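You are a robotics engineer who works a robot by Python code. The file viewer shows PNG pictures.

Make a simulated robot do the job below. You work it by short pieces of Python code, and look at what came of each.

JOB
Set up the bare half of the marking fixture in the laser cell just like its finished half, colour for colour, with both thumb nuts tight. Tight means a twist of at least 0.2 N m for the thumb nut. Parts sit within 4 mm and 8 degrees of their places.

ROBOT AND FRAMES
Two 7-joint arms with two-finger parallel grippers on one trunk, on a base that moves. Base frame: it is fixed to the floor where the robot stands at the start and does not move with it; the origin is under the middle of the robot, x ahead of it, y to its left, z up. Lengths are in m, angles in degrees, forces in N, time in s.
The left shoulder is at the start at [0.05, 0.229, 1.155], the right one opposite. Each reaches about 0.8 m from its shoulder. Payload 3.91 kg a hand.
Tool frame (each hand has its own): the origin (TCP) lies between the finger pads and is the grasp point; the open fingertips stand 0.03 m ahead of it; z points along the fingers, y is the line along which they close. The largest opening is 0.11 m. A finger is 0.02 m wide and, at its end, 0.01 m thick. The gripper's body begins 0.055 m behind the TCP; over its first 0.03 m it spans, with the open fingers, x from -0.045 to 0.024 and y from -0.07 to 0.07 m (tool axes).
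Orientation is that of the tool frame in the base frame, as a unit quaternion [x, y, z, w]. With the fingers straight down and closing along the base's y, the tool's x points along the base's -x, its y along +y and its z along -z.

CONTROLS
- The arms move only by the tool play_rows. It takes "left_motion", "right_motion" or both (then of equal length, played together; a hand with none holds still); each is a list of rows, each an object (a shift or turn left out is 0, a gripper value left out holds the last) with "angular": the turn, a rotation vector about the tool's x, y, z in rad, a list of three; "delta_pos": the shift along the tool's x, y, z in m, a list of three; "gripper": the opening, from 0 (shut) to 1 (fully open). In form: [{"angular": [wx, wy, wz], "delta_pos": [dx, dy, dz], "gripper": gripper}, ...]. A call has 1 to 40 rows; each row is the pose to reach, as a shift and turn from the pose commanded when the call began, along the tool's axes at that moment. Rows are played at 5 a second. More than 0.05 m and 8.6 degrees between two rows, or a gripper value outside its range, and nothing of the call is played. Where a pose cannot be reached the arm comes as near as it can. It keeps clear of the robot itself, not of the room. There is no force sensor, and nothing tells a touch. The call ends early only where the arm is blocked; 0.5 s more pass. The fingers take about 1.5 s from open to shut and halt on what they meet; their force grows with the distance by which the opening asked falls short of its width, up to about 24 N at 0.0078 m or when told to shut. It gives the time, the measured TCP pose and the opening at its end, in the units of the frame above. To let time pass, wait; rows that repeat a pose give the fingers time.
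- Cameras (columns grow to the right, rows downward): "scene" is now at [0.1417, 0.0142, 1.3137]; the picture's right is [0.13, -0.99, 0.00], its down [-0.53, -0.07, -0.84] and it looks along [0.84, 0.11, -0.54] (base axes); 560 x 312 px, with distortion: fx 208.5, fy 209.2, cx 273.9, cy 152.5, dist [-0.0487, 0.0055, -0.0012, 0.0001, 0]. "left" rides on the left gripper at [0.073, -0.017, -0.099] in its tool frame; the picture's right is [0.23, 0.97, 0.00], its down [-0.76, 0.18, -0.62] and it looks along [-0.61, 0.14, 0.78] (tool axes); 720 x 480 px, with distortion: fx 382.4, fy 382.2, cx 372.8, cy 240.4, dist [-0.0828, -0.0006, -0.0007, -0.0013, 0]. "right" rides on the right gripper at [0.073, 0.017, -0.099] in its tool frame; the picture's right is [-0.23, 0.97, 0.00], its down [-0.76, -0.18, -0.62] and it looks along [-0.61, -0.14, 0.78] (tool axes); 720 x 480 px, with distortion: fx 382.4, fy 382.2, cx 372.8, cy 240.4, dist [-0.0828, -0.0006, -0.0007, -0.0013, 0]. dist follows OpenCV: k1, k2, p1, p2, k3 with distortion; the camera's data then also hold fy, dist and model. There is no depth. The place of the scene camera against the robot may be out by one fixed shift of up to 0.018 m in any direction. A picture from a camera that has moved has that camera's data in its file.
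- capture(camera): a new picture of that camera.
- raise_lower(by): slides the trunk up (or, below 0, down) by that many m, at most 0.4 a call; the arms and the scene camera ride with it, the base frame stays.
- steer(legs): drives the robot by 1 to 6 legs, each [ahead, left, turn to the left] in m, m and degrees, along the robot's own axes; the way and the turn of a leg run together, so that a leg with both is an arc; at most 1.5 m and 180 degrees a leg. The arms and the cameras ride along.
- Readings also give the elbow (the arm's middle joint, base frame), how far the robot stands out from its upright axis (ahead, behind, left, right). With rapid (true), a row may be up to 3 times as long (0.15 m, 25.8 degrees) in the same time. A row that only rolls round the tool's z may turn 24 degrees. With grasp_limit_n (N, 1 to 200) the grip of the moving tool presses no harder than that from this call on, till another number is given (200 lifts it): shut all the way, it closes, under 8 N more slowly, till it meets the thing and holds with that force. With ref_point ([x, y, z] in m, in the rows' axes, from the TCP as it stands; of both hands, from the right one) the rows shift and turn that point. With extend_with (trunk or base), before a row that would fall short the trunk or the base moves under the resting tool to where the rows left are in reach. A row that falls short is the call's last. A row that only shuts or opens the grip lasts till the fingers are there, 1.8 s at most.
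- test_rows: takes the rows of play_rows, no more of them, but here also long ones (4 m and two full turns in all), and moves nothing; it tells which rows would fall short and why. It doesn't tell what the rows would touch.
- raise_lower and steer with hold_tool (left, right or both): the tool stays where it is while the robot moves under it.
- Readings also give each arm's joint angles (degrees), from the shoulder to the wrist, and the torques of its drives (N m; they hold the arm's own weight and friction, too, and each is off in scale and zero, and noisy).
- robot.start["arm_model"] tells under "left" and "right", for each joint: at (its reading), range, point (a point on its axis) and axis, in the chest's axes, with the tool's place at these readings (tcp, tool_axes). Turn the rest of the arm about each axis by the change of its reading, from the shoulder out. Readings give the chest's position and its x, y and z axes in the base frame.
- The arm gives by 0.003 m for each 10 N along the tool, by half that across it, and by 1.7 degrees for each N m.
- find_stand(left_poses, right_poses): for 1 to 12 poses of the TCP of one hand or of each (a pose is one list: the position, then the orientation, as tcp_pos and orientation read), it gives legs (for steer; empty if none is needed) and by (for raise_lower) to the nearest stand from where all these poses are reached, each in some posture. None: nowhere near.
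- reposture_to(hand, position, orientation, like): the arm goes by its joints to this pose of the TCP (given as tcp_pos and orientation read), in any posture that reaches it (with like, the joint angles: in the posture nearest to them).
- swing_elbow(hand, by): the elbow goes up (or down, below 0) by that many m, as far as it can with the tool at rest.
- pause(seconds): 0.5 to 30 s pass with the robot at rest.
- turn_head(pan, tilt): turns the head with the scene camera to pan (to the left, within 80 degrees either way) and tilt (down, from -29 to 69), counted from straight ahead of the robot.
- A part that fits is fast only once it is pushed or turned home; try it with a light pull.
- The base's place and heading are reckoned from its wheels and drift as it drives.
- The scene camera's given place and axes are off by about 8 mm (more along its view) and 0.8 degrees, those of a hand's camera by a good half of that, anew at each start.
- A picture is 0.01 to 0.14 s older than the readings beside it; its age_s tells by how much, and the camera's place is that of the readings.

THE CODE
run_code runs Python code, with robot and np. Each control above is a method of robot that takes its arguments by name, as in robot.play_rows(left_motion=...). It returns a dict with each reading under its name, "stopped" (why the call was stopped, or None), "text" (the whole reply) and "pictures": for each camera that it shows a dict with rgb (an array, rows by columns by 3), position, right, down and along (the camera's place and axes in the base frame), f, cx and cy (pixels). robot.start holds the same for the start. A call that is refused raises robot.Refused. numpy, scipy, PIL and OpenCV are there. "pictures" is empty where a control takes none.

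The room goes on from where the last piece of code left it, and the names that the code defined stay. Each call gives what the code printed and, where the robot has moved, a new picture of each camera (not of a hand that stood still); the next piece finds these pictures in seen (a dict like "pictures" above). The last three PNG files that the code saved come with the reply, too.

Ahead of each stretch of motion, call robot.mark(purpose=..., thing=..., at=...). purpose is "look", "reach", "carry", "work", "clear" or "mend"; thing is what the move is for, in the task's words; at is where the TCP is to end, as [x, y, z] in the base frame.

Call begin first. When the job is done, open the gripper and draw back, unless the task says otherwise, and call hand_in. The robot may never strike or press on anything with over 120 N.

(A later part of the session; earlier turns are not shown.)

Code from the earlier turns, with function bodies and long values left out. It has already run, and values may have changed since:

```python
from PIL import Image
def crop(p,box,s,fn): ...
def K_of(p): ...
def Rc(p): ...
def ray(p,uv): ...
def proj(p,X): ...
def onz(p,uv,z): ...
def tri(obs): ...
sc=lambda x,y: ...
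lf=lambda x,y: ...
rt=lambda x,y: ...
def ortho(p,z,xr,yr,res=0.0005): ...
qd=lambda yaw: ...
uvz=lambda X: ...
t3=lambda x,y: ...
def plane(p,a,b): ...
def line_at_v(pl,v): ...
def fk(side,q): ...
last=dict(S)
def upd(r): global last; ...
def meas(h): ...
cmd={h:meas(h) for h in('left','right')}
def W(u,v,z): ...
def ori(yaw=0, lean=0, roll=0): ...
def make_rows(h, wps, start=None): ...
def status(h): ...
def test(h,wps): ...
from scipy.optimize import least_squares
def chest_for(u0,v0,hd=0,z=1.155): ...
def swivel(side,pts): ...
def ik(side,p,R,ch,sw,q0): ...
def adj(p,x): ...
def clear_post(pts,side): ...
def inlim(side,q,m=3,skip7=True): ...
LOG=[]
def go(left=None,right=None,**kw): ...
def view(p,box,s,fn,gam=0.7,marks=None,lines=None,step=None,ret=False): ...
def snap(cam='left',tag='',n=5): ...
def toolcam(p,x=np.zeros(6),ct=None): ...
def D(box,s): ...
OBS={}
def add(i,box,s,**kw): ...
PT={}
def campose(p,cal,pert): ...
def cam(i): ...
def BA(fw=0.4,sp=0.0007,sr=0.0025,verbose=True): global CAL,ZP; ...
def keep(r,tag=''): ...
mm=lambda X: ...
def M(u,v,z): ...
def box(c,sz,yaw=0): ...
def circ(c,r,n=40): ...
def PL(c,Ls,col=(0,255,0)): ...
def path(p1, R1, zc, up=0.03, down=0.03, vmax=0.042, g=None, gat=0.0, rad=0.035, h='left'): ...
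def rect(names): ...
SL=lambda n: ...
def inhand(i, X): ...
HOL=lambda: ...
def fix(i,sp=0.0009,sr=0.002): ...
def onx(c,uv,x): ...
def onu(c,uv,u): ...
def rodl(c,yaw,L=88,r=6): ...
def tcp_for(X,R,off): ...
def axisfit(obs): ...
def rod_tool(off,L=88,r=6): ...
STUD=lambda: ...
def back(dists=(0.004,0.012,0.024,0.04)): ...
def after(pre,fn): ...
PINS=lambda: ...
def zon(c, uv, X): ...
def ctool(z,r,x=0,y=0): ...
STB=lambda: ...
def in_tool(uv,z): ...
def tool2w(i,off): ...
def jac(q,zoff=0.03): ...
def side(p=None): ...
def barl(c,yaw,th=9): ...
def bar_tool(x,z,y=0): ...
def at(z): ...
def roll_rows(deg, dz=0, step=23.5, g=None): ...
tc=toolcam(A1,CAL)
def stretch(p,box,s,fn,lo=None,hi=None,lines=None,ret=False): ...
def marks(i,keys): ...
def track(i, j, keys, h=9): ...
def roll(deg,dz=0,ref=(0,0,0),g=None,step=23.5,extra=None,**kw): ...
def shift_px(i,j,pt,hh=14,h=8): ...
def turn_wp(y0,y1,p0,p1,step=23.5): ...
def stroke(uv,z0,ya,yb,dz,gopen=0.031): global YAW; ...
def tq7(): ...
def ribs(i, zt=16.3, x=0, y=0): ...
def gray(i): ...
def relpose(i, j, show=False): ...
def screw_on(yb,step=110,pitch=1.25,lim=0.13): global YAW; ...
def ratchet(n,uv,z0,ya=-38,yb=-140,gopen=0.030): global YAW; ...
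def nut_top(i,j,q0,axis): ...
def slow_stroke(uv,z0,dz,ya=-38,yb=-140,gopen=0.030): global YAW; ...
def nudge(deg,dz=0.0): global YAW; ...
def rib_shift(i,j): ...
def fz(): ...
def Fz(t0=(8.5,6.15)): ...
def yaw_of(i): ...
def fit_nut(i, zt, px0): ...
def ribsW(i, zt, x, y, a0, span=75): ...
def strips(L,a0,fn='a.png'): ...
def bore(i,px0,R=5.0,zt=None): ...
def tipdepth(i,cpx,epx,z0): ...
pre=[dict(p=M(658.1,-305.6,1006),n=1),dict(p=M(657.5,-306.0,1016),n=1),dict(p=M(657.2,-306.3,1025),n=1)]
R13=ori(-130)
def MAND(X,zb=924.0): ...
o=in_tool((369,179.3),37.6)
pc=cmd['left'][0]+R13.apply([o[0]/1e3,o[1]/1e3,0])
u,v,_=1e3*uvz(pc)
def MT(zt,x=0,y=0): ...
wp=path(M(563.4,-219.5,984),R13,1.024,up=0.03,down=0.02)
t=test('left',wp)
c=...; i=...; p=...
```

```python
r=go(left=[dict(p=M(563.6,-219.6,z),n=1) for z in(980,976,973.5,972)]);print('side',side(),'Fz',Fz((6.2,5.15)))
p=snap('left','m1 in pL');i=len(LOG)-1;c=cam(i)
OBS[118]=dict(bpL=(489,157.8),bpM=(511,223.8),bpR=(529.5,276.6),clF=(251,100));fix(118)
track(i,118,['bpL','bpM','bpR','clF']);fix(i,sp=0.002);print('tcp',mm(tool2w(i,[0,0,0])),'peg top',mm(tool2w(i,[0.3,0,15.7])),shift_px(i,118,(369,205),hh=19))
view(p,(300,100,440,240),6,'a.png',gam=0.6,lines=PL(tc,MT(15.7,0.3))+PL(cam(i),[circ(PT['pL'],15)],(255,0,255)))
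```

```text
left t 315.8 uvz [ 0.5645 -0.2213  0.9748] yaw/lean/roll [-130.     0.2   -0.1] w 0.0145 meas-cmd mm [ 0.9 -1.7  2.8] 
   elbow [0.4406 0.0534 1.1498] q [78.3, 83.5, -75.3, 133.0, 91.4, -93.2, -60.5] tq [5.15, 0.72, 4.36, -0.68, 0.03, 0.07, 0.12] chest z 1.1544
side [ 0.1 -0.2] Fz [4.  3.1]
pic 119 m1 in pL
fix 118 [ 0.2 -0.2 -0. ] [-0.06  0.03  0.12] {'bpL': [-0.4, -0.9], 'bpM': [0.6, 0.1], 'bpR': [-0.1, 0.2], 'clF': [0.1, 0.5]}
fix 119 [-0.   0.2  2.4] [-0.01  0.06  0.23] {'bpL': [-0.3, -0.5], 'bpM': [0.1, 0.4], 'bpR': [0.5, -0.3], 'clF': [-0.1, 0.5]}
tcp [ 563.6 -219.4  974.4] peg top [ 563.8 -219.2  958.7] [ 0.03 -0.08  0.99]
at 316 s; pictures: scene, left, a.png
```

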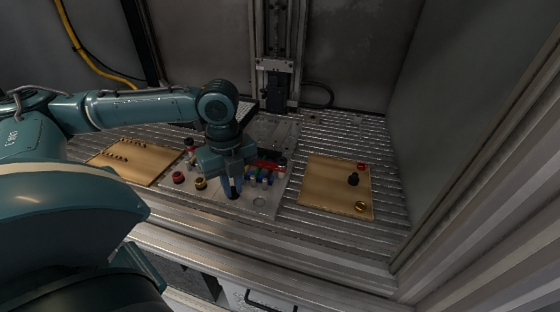

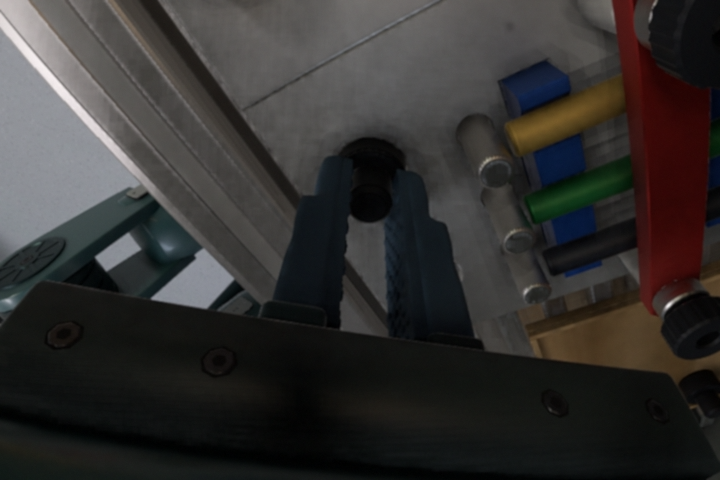

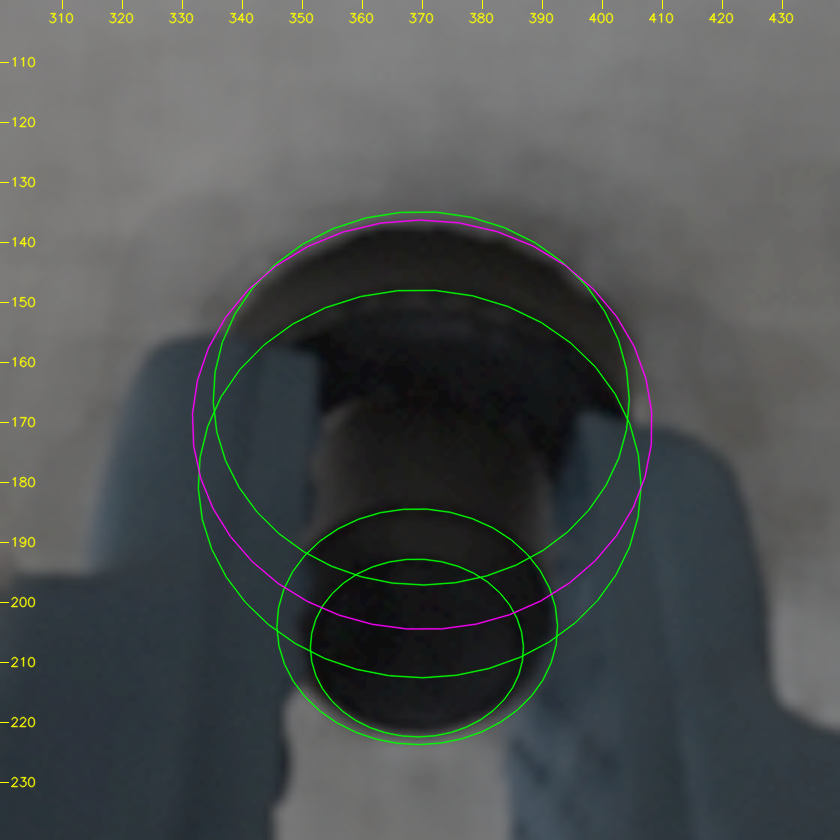

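```python
print([i for i in OBS if 'goldtop' in OBS[i]],[mm(PT[k]) for k in('fp1','fp2')])
a=view(LOG[104],(60,100,200,220),6,'',gam=0.5,ret=True);b=view(LOG[111],(160,170,300,290),6,'',gam=0.5,ret=True)
Image.fromarray(np.hstack([a,b])).save('a.png')
a=view(LOG[111],(50,140,190,260),6,'',gam=0.5,ret=True);b=view(LOG[108],(0,0,140,120),6,'',gam=0.5,ret=True)
Image.fromarray(np.hstack([a,b])).save('b.png')
```

```text
[6, 7, 8] [array([ 604.9, -130.4,  963. ]), array([ 605. , -100.4,  963.1])]
at 316 s; pictures: a.png, b.png
```

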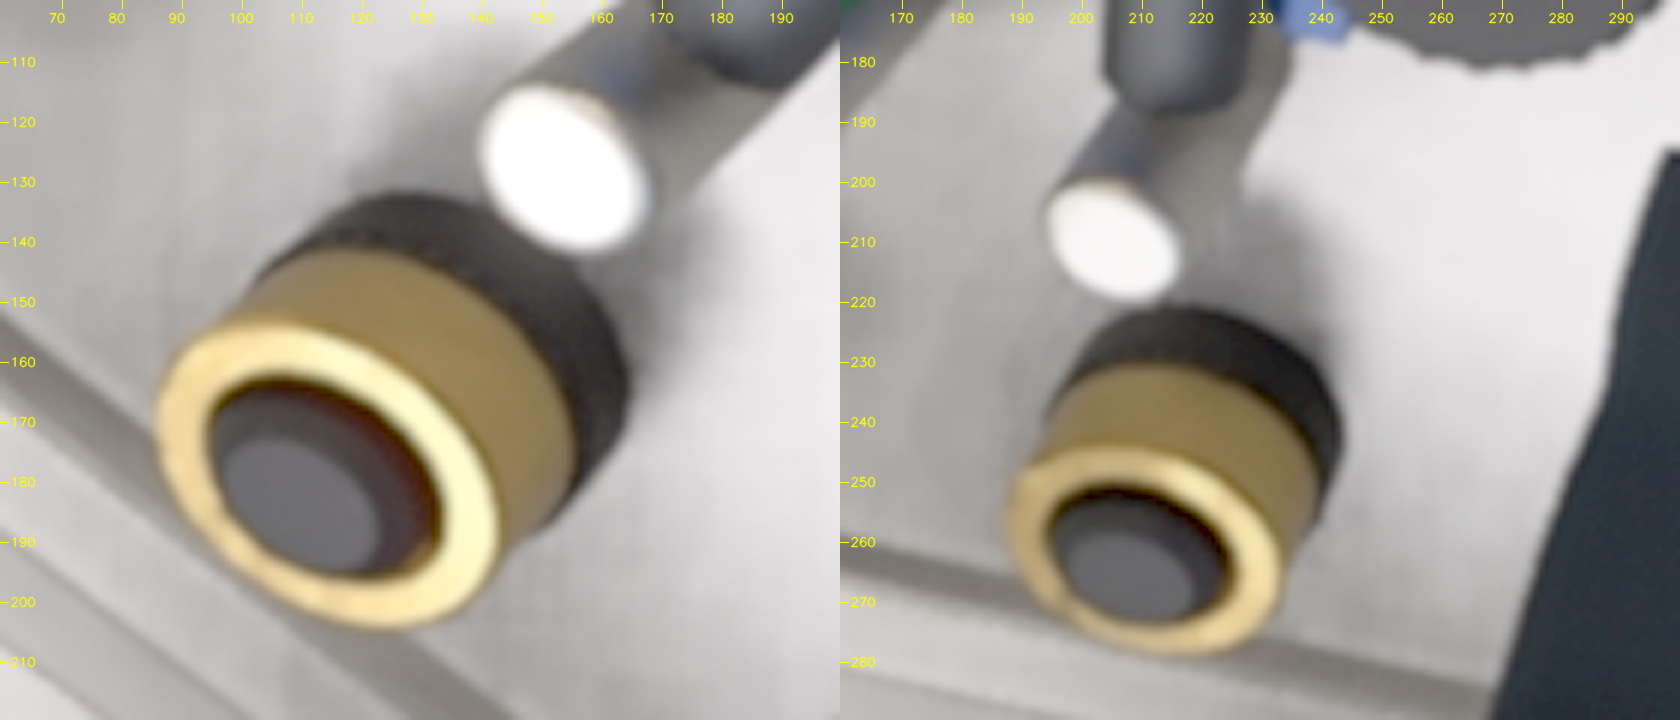

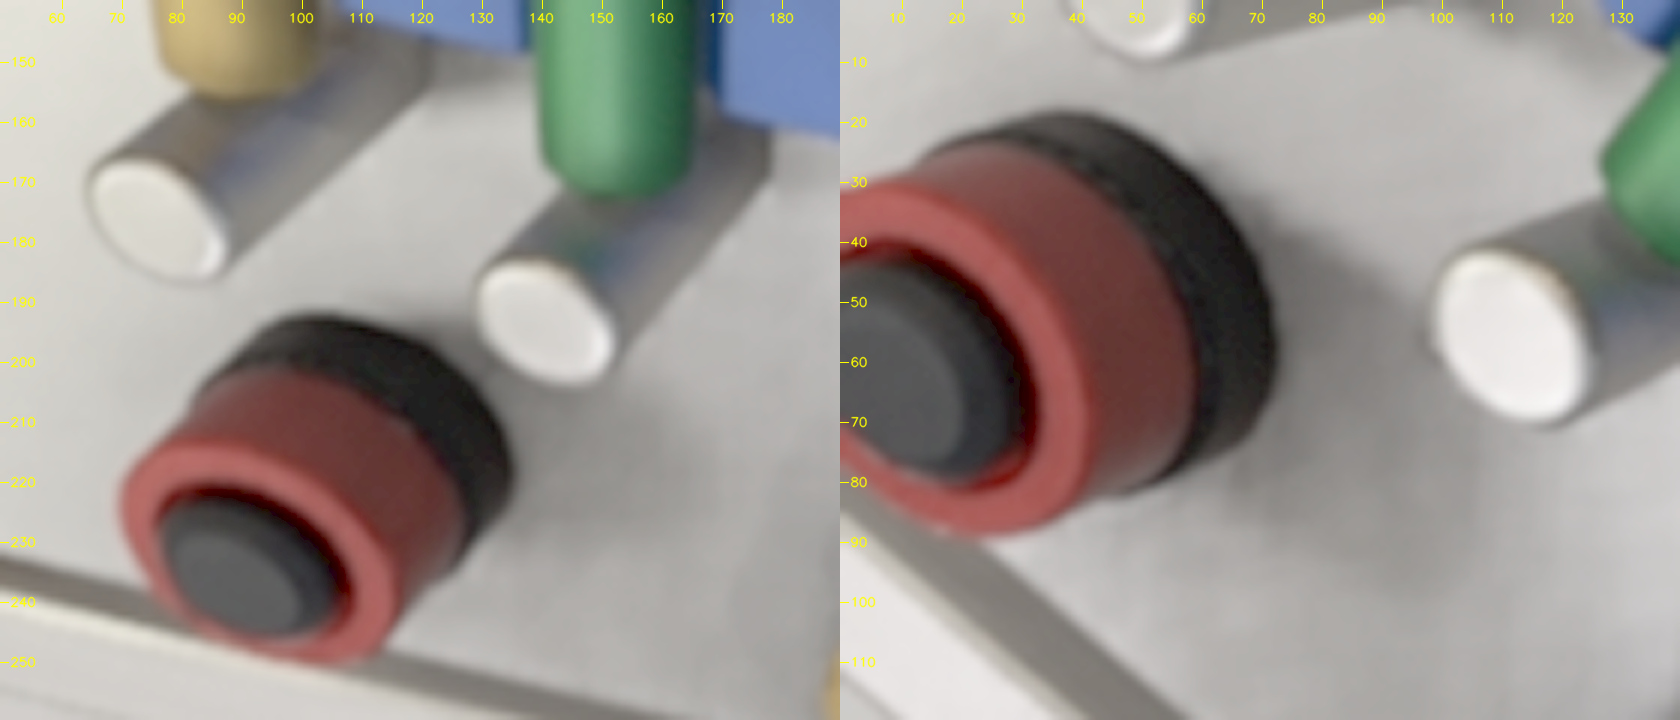

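```python
c=cam(104)
P=np.array([1e3*uvz(onz(c,q,0.9335))[:2] for q in[(128,131.7),(140,134),(157,146),(164.8,163),(162,176),(117,133.5)]])
for r_ in(13.8,14.3):
    s=least_squares(lambda x:np.linalg.norm(P-x,axis=1)-r_,[563,-134]);d=ray(c,(109.7,183.8));o=c['position'];ax=M(*s.x,0)
    t=((ax-o)[:2]@d[:2])/(d[:2]@d[:2]);print(r_,np.round(s.x,1),np.round(s.fun,1),np.round(1e3*uvz(o+t*d),1))
c=cam(119)
P=np.array([1e3*uvz(onz(c,q,0.9335))[:2] for q in[(369,137.2),(355,140.5),(343,149),(384,139.5),(396,147)]])
for r_ in(13.8,14.3):
    s=least_squares(lambda x:np.linalg.norm(P-x,axis=1)-r_,[563,-219]);d=ray(c,(369,207));o=c['position'];ax=M(*s.x,0)
    t=((ax-o)[:2]@d[:2])/(d[:2]@d[:2]);print(r_,np.round(s.x,1),np.round(s.fun,1),np.round(1e3*uvz(o+t*d),1))
```

```text
13.8 [ 563.7 -133. ] [-0.1  0.   0.1 -0.1 -0.   0.1] [ 563.7 -132.8  957.9]
14.3 [ 563.  -132.9] [-0.2  0.1  0.3 -0.1 -0.4 -0.3] [ 563.  -132.8  957.2]
13.8 [ 564.4 -218.8] [ 0. -0. -0.  0. -0.] [ 564.1 -218.7  959.1]
14.3 [ 564.2 -219.4] [ 0.1  0.  -0.1  0.1 -0.1] [ 563.8 -219.2  958.3]
at 316 s; pictures: none, as the robot has not moved
```

```python
robot.mark(purpose='work',thing='mandrel',at=M(563.6,-219.6,974).tolist())
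r=go(left=[dict(p=M(563.6,-219.6,968.5),n=1)]);print('side',side(),'Fz',Fz((6.2,5.15)))
p=snap('left','m1 pressed');i=len(LOG)-1
track(i,119,['bpL','bpM','bpR','clF']);fix(i,sp=0.006);print('tcp',mm(tool2w(i,[0,0,0])),shift_px(i,119,(369,205),hh=19),shift_px(i,119,(369,140),hh=12))
```

```text
left t 316.4 uvz [ 0.5644 -0.2214  0.9747] yaw/lean/roll [-129.7   -0.1   -0.1] w 0.0145 meas-cmd mm [ 0.8 -1.8  6.2] 
   elbow [0.4436 0.0554 1.1481] q [78.2, 83.5, -75.3, 133.1, 91.1, -93.1, -60.4] tq [3.57, 1.36, 1.95, -0.4, -0.14, 0.5, 0.11] chest z 1.1545
side [-1.3  1.4] Fz [10.  12.7]
pic 120 m1 pressed
fix 120 [-0.   0.1  5.8] [-0.01  0.05  0.19] {'bpL': [-0.3, -0.4], 'bpM': [0.0, 0.5], 'bpR': [0.5, -0.4], 'clF': [-0.1, 0.4]}
tcp [ 563.6 -219.5  974.3] [-0.03  0.06  1.  ] [0.11 0.02 1.  ]
at 316 s; pictures: scene
```

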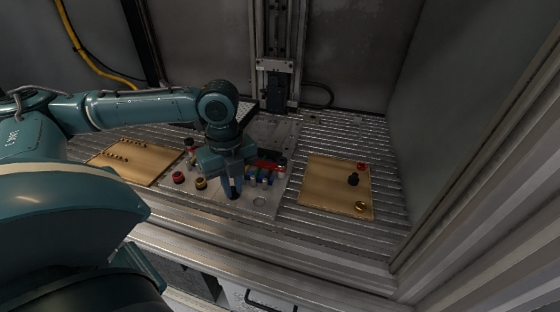

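```python
robot.mark(purpose='clear',thing='mandrel',at=M(563.6,-219.6,1000).tolist())
r=go(left=[dict(p=M(563.6,-219.6,974),n=1),dict(g=0.028,n=1)])
robot.mark(purpose='reach',thing='mandrel',at=M(704.0,-485.8,969).tolist())
r=go(left=path(M(703.9,-485.8,991),R13,1.032,up=0.025,down=0.012))
p=snap('left','m2 hover');i=len(LOG)-1
view(p,(290,90,450,230),6,'a.png',gam=0.5,lines=PL(tc,MT(37.6)))
```

```text
left t 317.1 uvz [ 0.5644 -0.2215  0.9747] yaw/lean/roll [-129.7   -0.1   -0.1] w 0.0286 meas-cmd mm [ 0.8 -1.9  0.7] 
   elbow [0.4436 0.0554 1.1481] q [78.2, 83.5, -75.1, 133.2, 91.2, -93.2, -60.3] tq [6.04, 1.42, 5.04, -0.59, -0.01, 0.14, 0.11] chest z 1.1543
left t 320.1 uvz [ 0.7048 -0.4861  0.9916] yaw/lean/roll [-129.7   -0.     0. ] w 0.0286 meas-cmd mm [ 0.9 -0.3  0.6] 
   elbow [ 0.5962 -0.2073  1.1413] q [87.0, 24.8, -80.1, 77.6, 85.4, -97.9, -57.6] tq [15.7, 0.0, 6.1, 0.27, -0.03, 0.07, 0.11] chest z 1.1528
pic 121 m2 hover
at 320 s; pictures: scene, left, a.png
```

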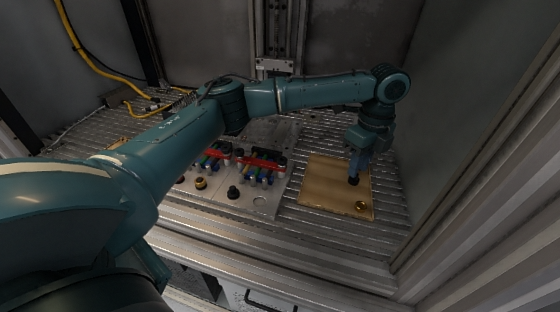

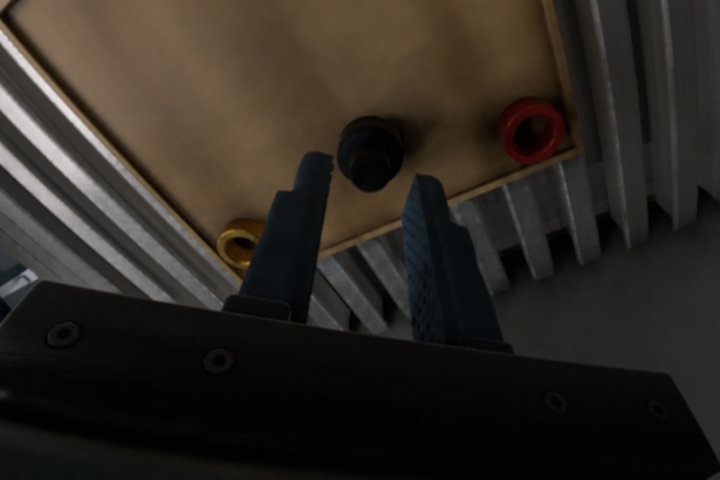

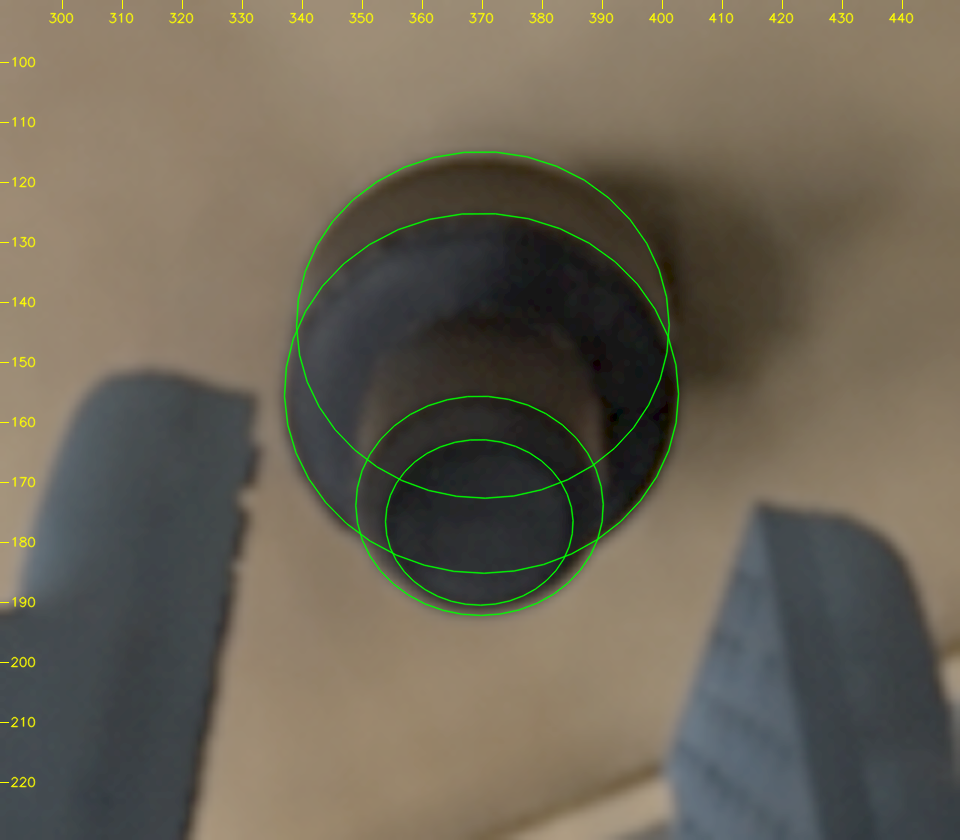

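```python
u,v=703.8,-485.9
r=go(left=[dict(p=M(u,v,982),n=1),dict(p=M(u,v,973),n=1),dict(p=M(u,v,969),n=1),dict(g=0,n=1)])
p=snap('left','m2 grip');i=len(LOG)-1;print(shift_px(i,117,(369,205),hh=19),shift_px(i,117,(369,140),hh=12))
if 0.013<last['left_width']<0.017:
    robot.mark(purpose='carry',thing='mandrel',at=M(564.5,-283.1,974).tolist())
    r=go(left=path(M(564.3,-283.2,984),R13,1.016,up=0.025,down=0.012))
    p=snap('left','m2 over pR');i=len(LOG)-1;c=cam(i)
    view(p,(300,100,440,240),6,'a.png',gam=0.6,lines=PL(tc,MT(15.7,0.3))+PL(c,[circ(PT['pR'],15)],(255,0,255)))
```

```text
left t 321.8 uvz [ 0.7059 -0.4863  0.97  ] yaw/lean/roll [-129.7   -0.1    0.1] w 0.0145 meas-cmd mm [ 2.1 -0.4  1. ] 
   elbow [ 0.5938 -0.2081  1.1353] q [85.9, 25.0, -82.1, 77.7, 85.0, -95.2, -57.6] tq [15.0, -0.5, 5.69, 0.1, 0.09, 0.06, 0.1] chest z 1.1525
pic 122 m2 grip
[-0.01  0.43  0.98] [0.65 0.69 0.99]
left t 324.6 uvz [ 0.564  -0.283   0.9849] yaw/lean/roll [-129.7   -0.1    0.1] w 0.0145 meas-cmd mm [-0.3  0.2  0.9] 
   elbow [0.4997 0.0112 1.14  ] q [81.9, 69.7, -75.8, 131.5, 92.2, -96.8, -48.3] tq [8.58, 0.99, 5.44, -0.18, 0.02, 0.14, 0.08] chest z 1.152
pic 123 m2 over pR
at 325 s; pictures: scene, left, a.png
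```

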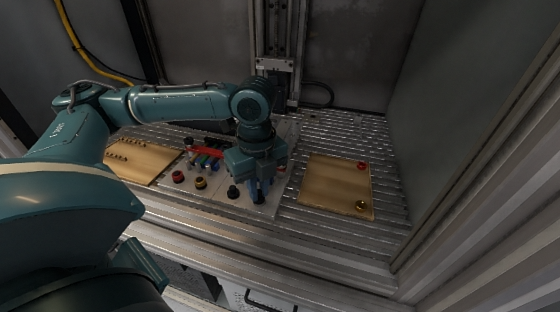

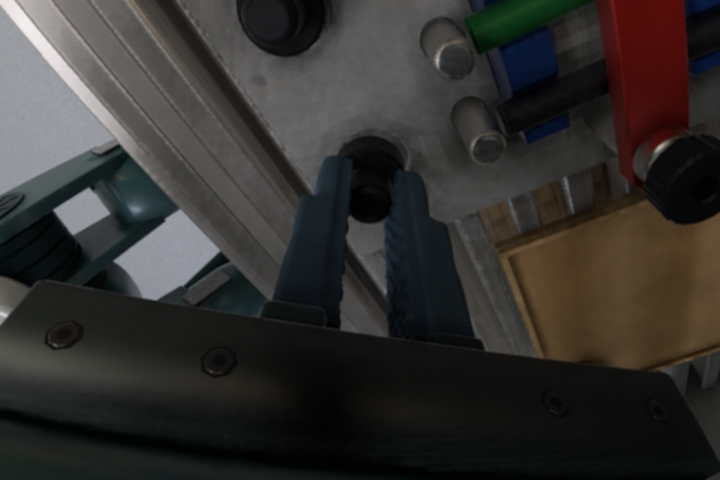

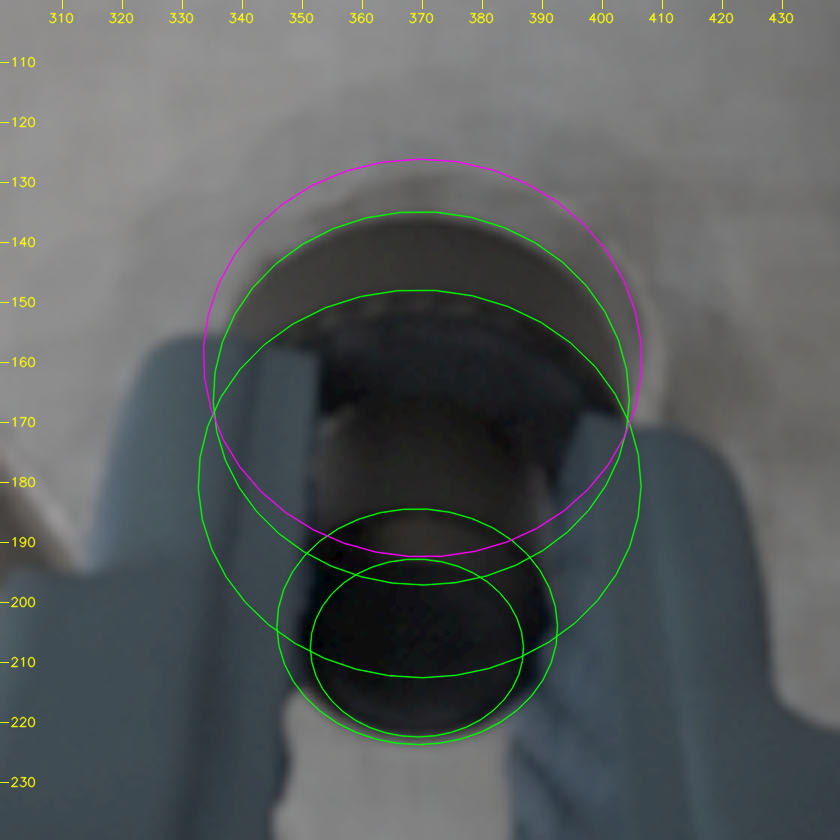

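```python
c=cam(123);q=proj(c,PT['pR']);o=in_tool(q+[3.0,1.6],50.6);print(o)
pc=cmd['left'][0]+R13.apply([(o[0]-0.1)/1e3,o[1]/1e3,0]);u,v,_=1e3*uvz(pc);print(u,v)
r=go(left=[dict(p=M(u,v,z),n=1) for z in(981,976.5,973,970)]);print('side',side(),'Fz',Fz((8.6,5.45)))
p=snap('left','m2 in pR');i=len(LOG)-1;c=cam(i)
print(shift_px(i,119,(369,205),hh=19),shift_px(i,119,(369,140),hh=12))
view(p,(300,100,440,240),6,'a.png',gam=0.6,lines=PL(tc,MT(15.7,0.3)))
```

```text
[-0.21  1.43 50.6 ]
565.1961793946573 -284.3566600592186
left t 325.6 uvz [ 0.5644 -0.2847  0.9743] yaw/lean/roll [-129.9   -0.2    0.1] w 0.0145 meas-cmd mm [-0.8 -0.4  4.3] 
   elbow [0.5    0.0074 1.1387] q [80.5, 69.4, -76.6, 131.2, 90.3, -95.6, -48.5] tq [5.12, 0.56, 2.67, 0.04, -0.06, 0.42, 0.18] chest z 1.1522
side [-0.6  1.3] Fz [12.1 10.8]
pic 124 m2 in pR
[0.41 0.72 0.98] [-4.69 -0.3   0.98]
at 326 s; pictures: scene, left, a.png
```

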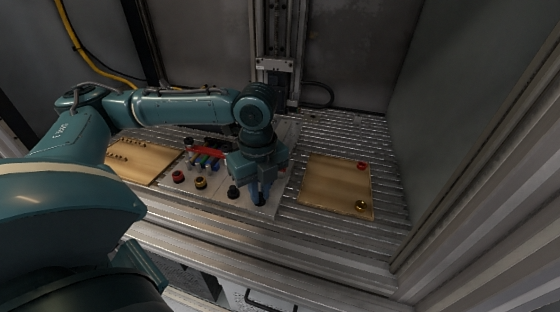

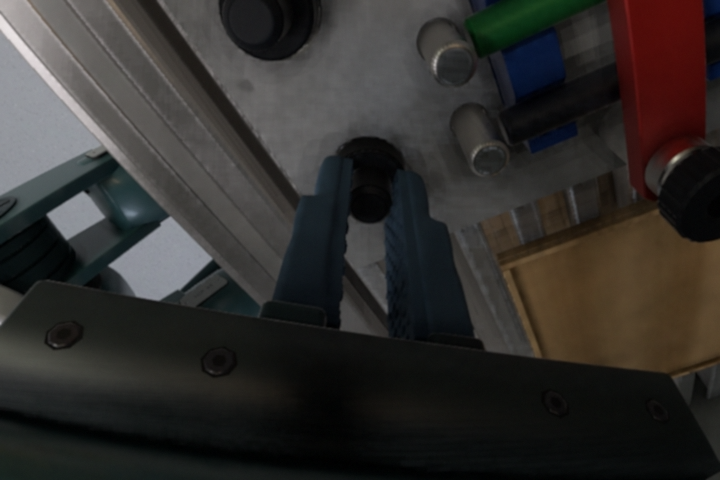

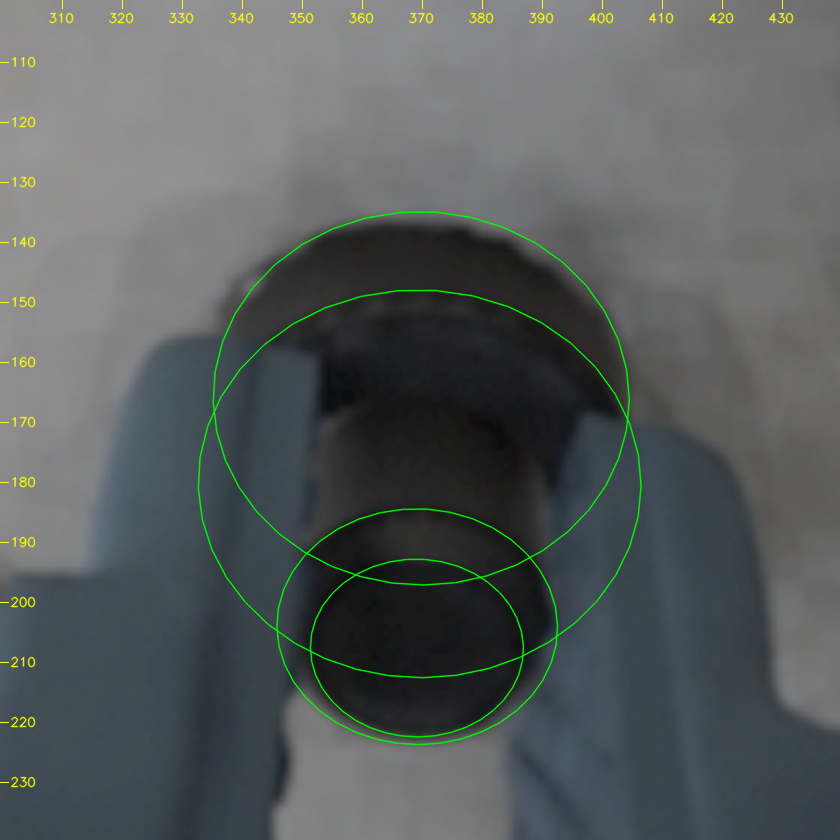

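```python
robot.mark(purpose='clear',thing='mandrel',at=M(u,v,1000).tolist())
r=go(left=[dict(p=M(u,v,974),n=1),dict(g=0.036,n=1)])
R10=ori(-100)
wp=path(M(769.3,-506.6,982),R10,1.030,up=0.025,down=0.012)
t=test('left',wp+[dict(p=M(769.3,-506.6,959),n=1)])
if 'every row' in t['text']:
    robot.mark(purpose='reach',thing='red ring',at=M(769.3,-506.6,960).tolist())
    r=go(left=wp)
    p=snap('left','red hover');i=len(LOG)-1
    def RT(zt,x=0,y=0): return [ctool(zt,12.7,x,y),ctool(zt,8.5,x,y),ctool(zt+11.5,12.7,x,y)]
    view(p,(290,90,470,250),6,'a.png',gam=0.55,lines=PL(tc,RT(46.2)))
    view(LOG[121],(480,80,620,200),6,'b.png',gam=0.55)
```

```text
left t 326.5 uvz [ 0.566  -0.2837  0.9751] yaw/lean/roll [-129.9   -0.1   -0.1] w 0.0356 meas-cmd mm [0.8 0.7 1.1] 
   elbow [0.5014 0.0058 1.1354] q [80.5, 69.4, -76.5, 130.9, 90.5, -95.7, -48.7] tq [8.56, 0.89, 5.54, -0.24, -0.02, 0.07, 0.11] chest z 1.1517
14 every row is in reach
left t 329.5 uvz [ 0.7716 -0.5069  0.9832] yaw/lean/roll [-99.7   0.1  -0.1] w 0.0356 meas-cmd mm [ 2.3 -0.3  1.2] 
   elbow [ 0.5902 -0.2692  1.1438] q [87.1, 14.2, -79.9, 51.7, 82.0, -95.6, -42.8] tq [17.88, -0.07, 4.83, 0.74, -0.07, 0.16, 0.15] chest z 1.1588
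pic 125 red hover
at 330 s; pictures: scene, left, a.png, b.png
```

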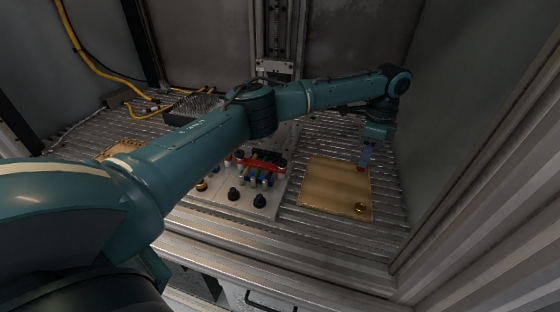

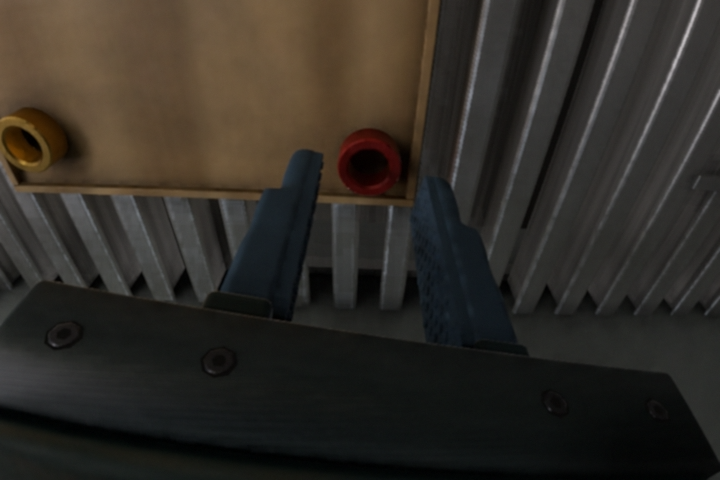

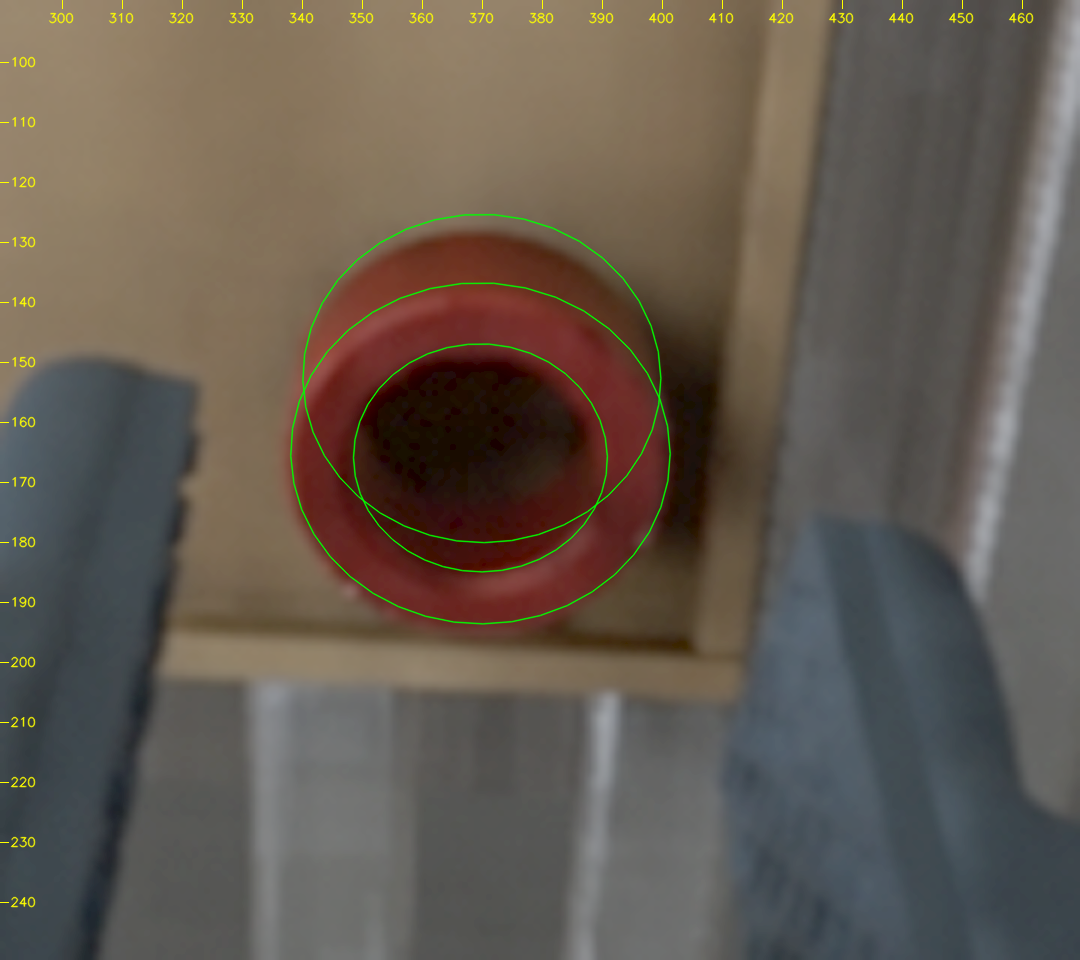

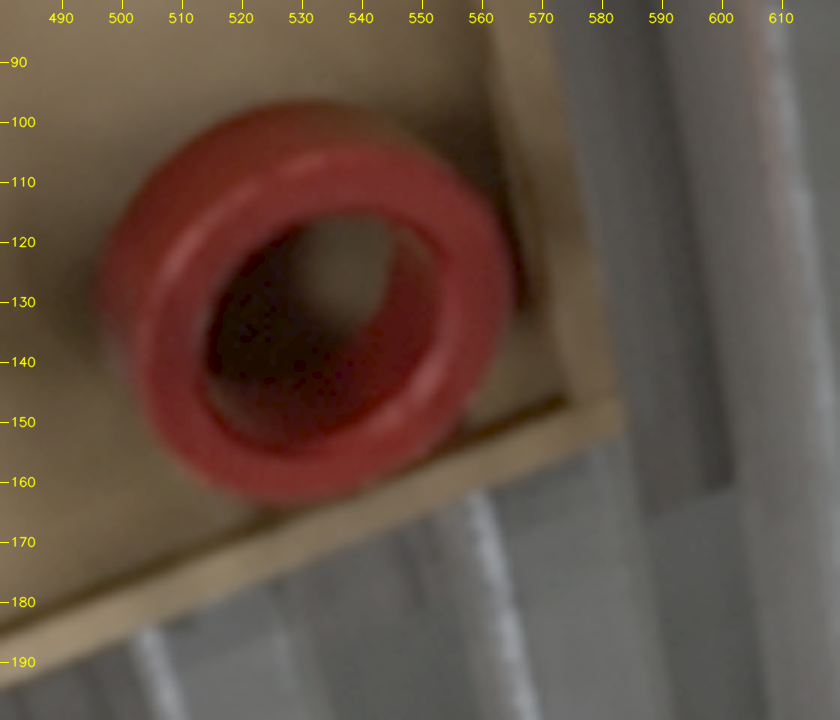

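```python
o=in_tool((368.7,167.8),46.2);print(o)
pc=cmd['left'][0]+R10.apply([o[0]/1e3,o[1]/1e3,0]);u,v,_=1e3*uvz(pc);print(u,v)
r=go(left=[dict(p=M(u,v,972),n=1),dict(p=M(u,v,963),n=1),dict(p=M(u,v,959),n=1),dict(g=0,n=1)],grasp_limit_n=14)
print(side())
p=snap('left','red grip');i=len(LOG)-1
view(p,(310,130,430,250),8,'a.png',gam=0.55,lines=PL(tc,RT(23.2)))
```

```text
[-0.69 -0.2  46.2 ]
768.9832212068073 -507.244787714045
left t 331.3 uvz [ 0.77   -0.507   0.9602] yaw/lean/roll [-99.8  -0.    0. ] w 0.025 meas-cmd mm [1.  0.2 1.2] 
   elbow [ 0.5908 -0.2639  1.134 ] q [84.9, 14.1, -80.2, 51.8, 80.8, -93.5, -42.8] tq [17.64, 0.09, 4.99, 0.5, 0.01, 0.11, 0.08] chest z 1.1588
[-0.1 -0. ]
pic 126 red grip
at 331 s; pictures: scene, left, a.png
```

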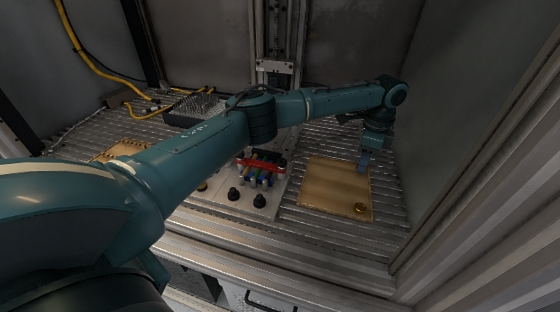

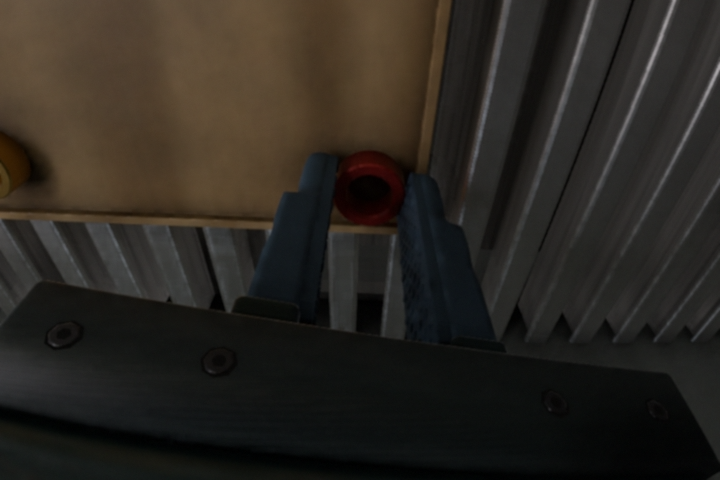

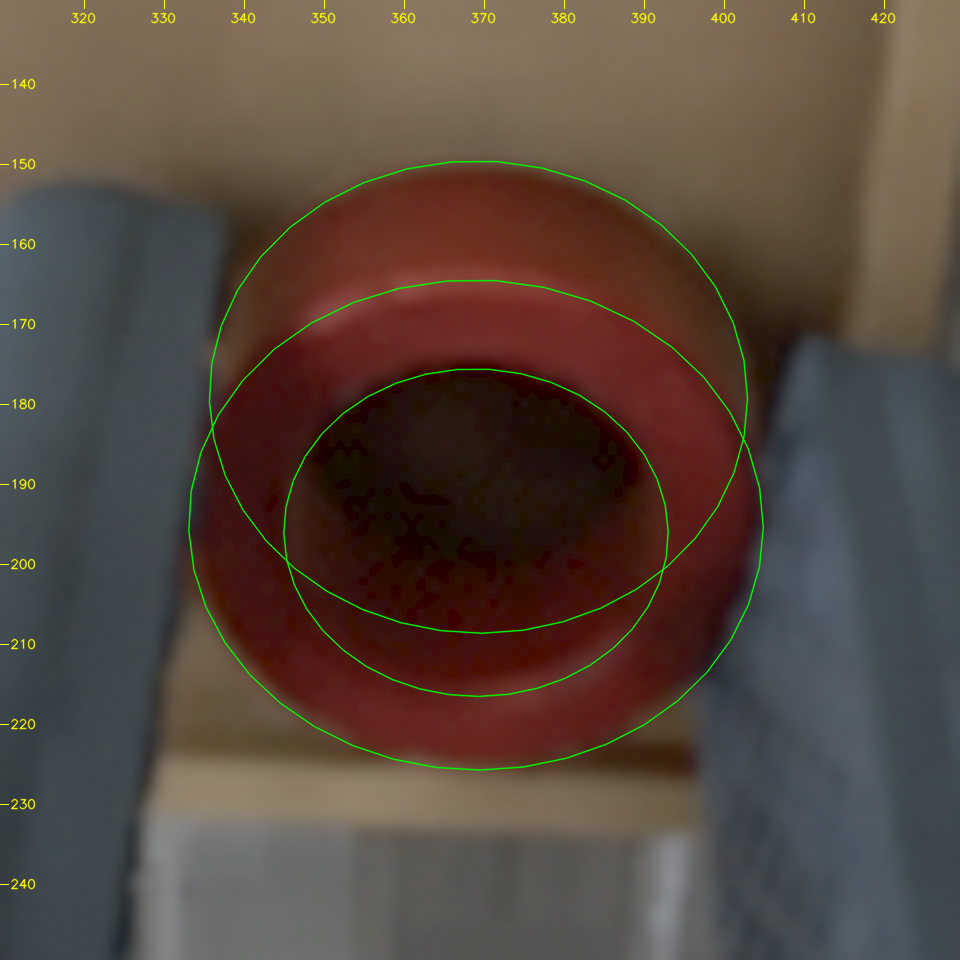

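```python
R15=ori(-150)
robot.mark(purpose='carry',thing='red ring',at=M(563.7,-219.4,975.5).tolist())
wp=path(M(563.5,-219.5,997.5),R15,1.036,up=0.035,down=0.01);t=test('left',wp)
if 'every row' in t['text']:
    r=go(left=wp)
    p=snap('left','red over peg');i=len(LOG)-1;c=cam(i)
    mk=marks(i,['bpL','bpM','bpR','clF']);print(mk)
    view(p,(310,100,430,240),7,'a.png',gam=0.5,lines=PL(tc,RT(23.7,0.2))+PL(c,[circ(M(563.7,-219.4,941),13.8),circ(M(563.7,-219.4,933.5),14.3),circ(M(563.7,-219.4,941),8),circ(M(563.7,-219.4,958.5),6)],(255,0,255)))
    view(p,(200,20,640,330),3,'b.png',gam=0.6,marks=list(mk.values()),lines=PL(c,PINS()))
```

```text
15 every row is in reach
left t 334.8 uvz [ 0.5618 -0.2201  0.9987] yaw/lean/roll [-150.    -0.    -0.1] w 0.025 meas-cmd mm [-1.7 -0.6  1.2] 
   elbow [0.4423 0.0542 1.1499] q [80.7, 83.3, -72.7, 133.0, 94.8, -96.7, -80.1] tq [6.31, 0.59, 5.34, -1.07, -0.08, 0.21, 0.12] chest z 1.154
pic 127 red over peg
{'bpL': array([460.7, 105.1]), 'bpM': array([512.2, 161.4]), 'bpR': array([554.7, 208.5]), 'clF': array([253. , 129.5])}
at 335 s; pictures: scene, left, a.png, b.png
```

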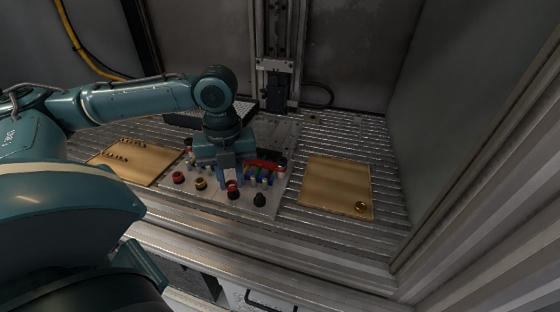

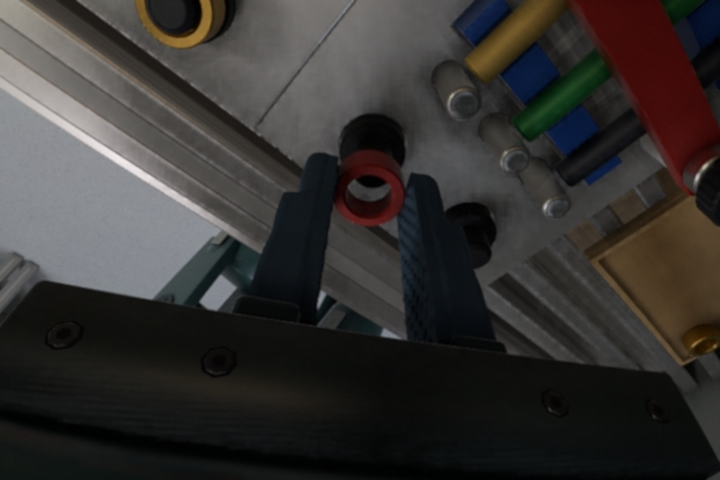

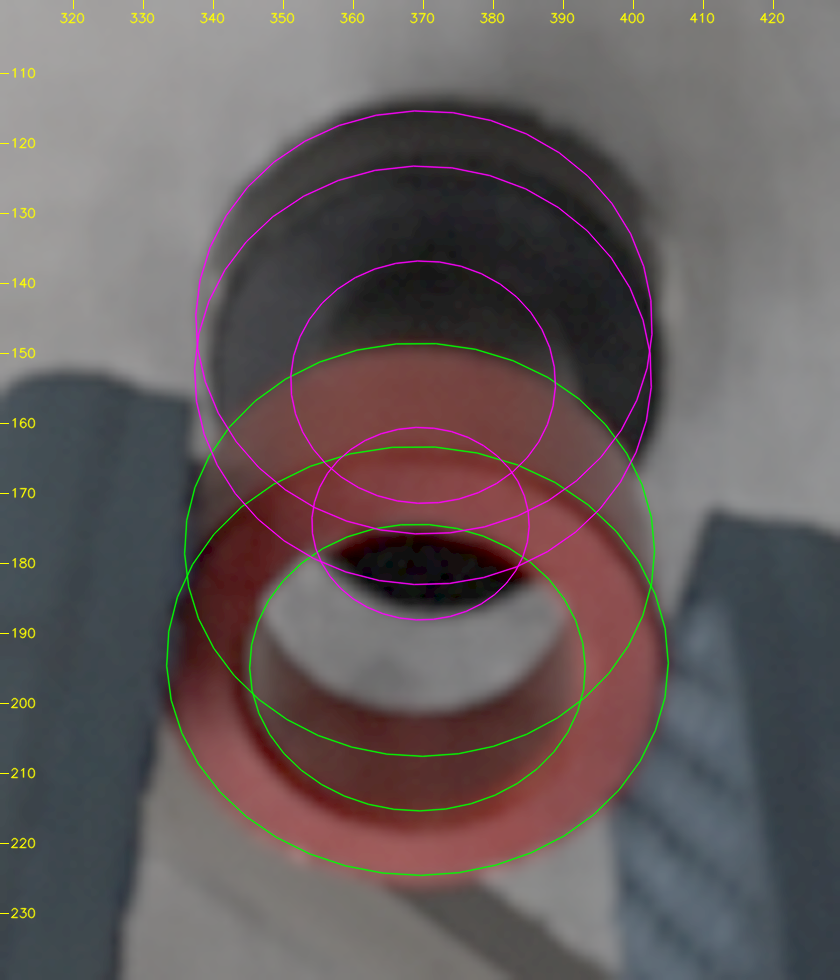

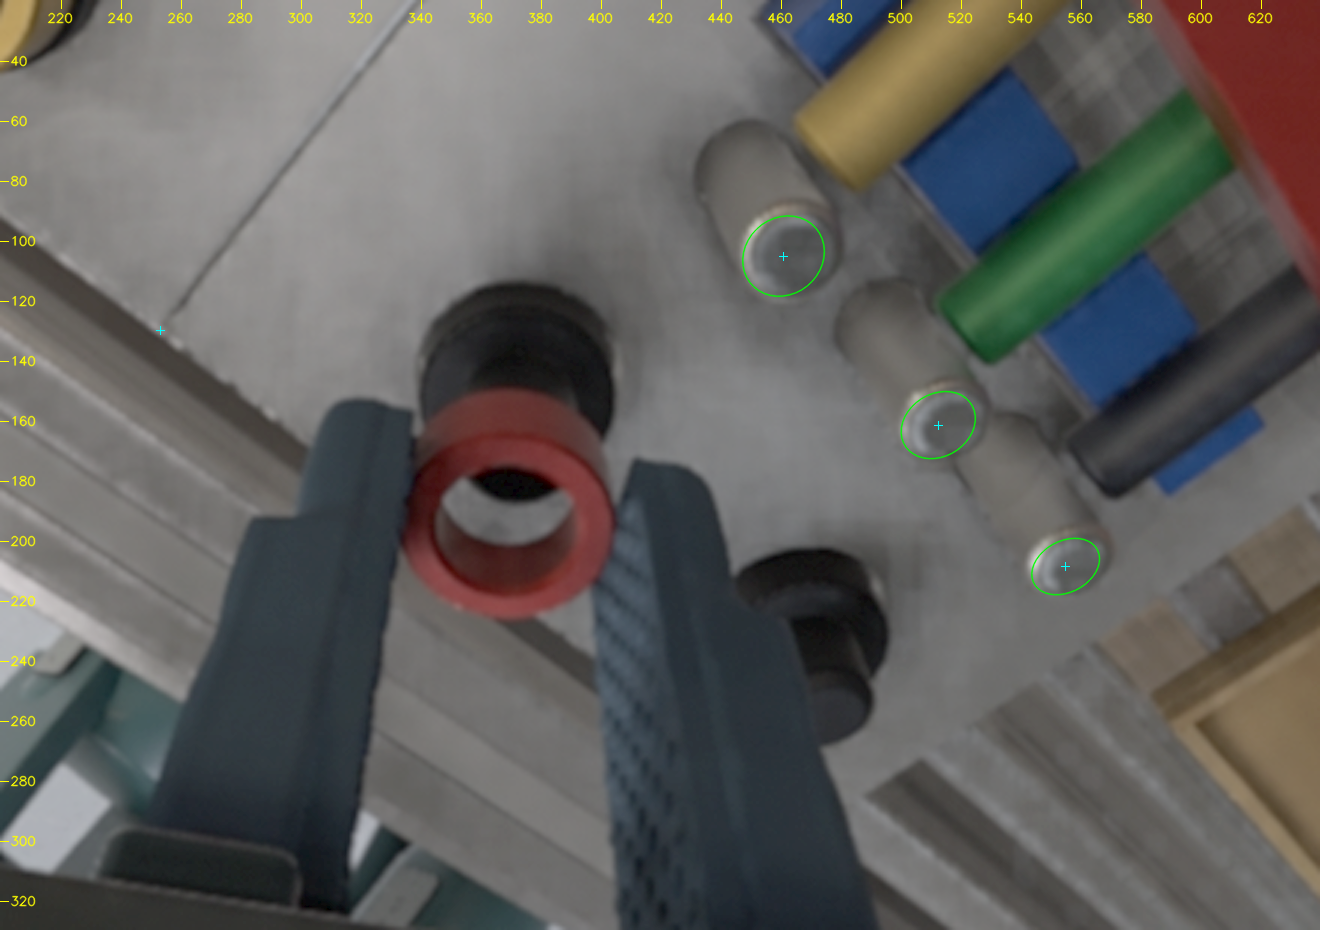

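```python
c=cam(127);q=proj(c,M(563.7,-219.4,941));om=in_tool(q+[2.2,-1.8],56.5);orr=in_tool((368.3,196.3),23.7);print(om,orr)
d=om-orr;pc=cmd['left'][0]+R15.apply([d[0]/1e3,d[1]/1e3,0]);u,v,_=1e3*uvz(pc);print(u,v)
r=go(left=[dict(p=M(u,v,z),n=1) for z in(995,991.5,987)]);print('side',side(),'Fz',Fz((6.3,5.3)))
p=snap('left','red started');i=len(LOG)-1
view(p,(310,120,430,240),7,'a.png',gam=0.5,lines=PL(tc,RT(23.7,-0.3,-0.2)))
```

```text
[ 1.25  0.73 56.5 ] [-0.14 -0.23 23.7 ]
565.1837753112603 -219.63638438763303
left t 335.7 uvz [ 0.5648 -0.2192  0.9881] yaw/lean/roll [-150.    -0.    -0.1] w 0.025 meas-cmd mm [-0.4  0.4  1.1] 
   elbow [0.4394 0.0521 1.1515] q [79.4, 83.3, -73.6, 132.7, 93.1, -95.2, -80.6] tq [6.1, 1.62, 5.08, -0.81, -0.1, 0.14, 0.03] chest z 1.154
side [-0.6 -0.1] Fz [0.8 0.9]
pic 128 red started
at 336 s; pictures: scene, left, a.png
```

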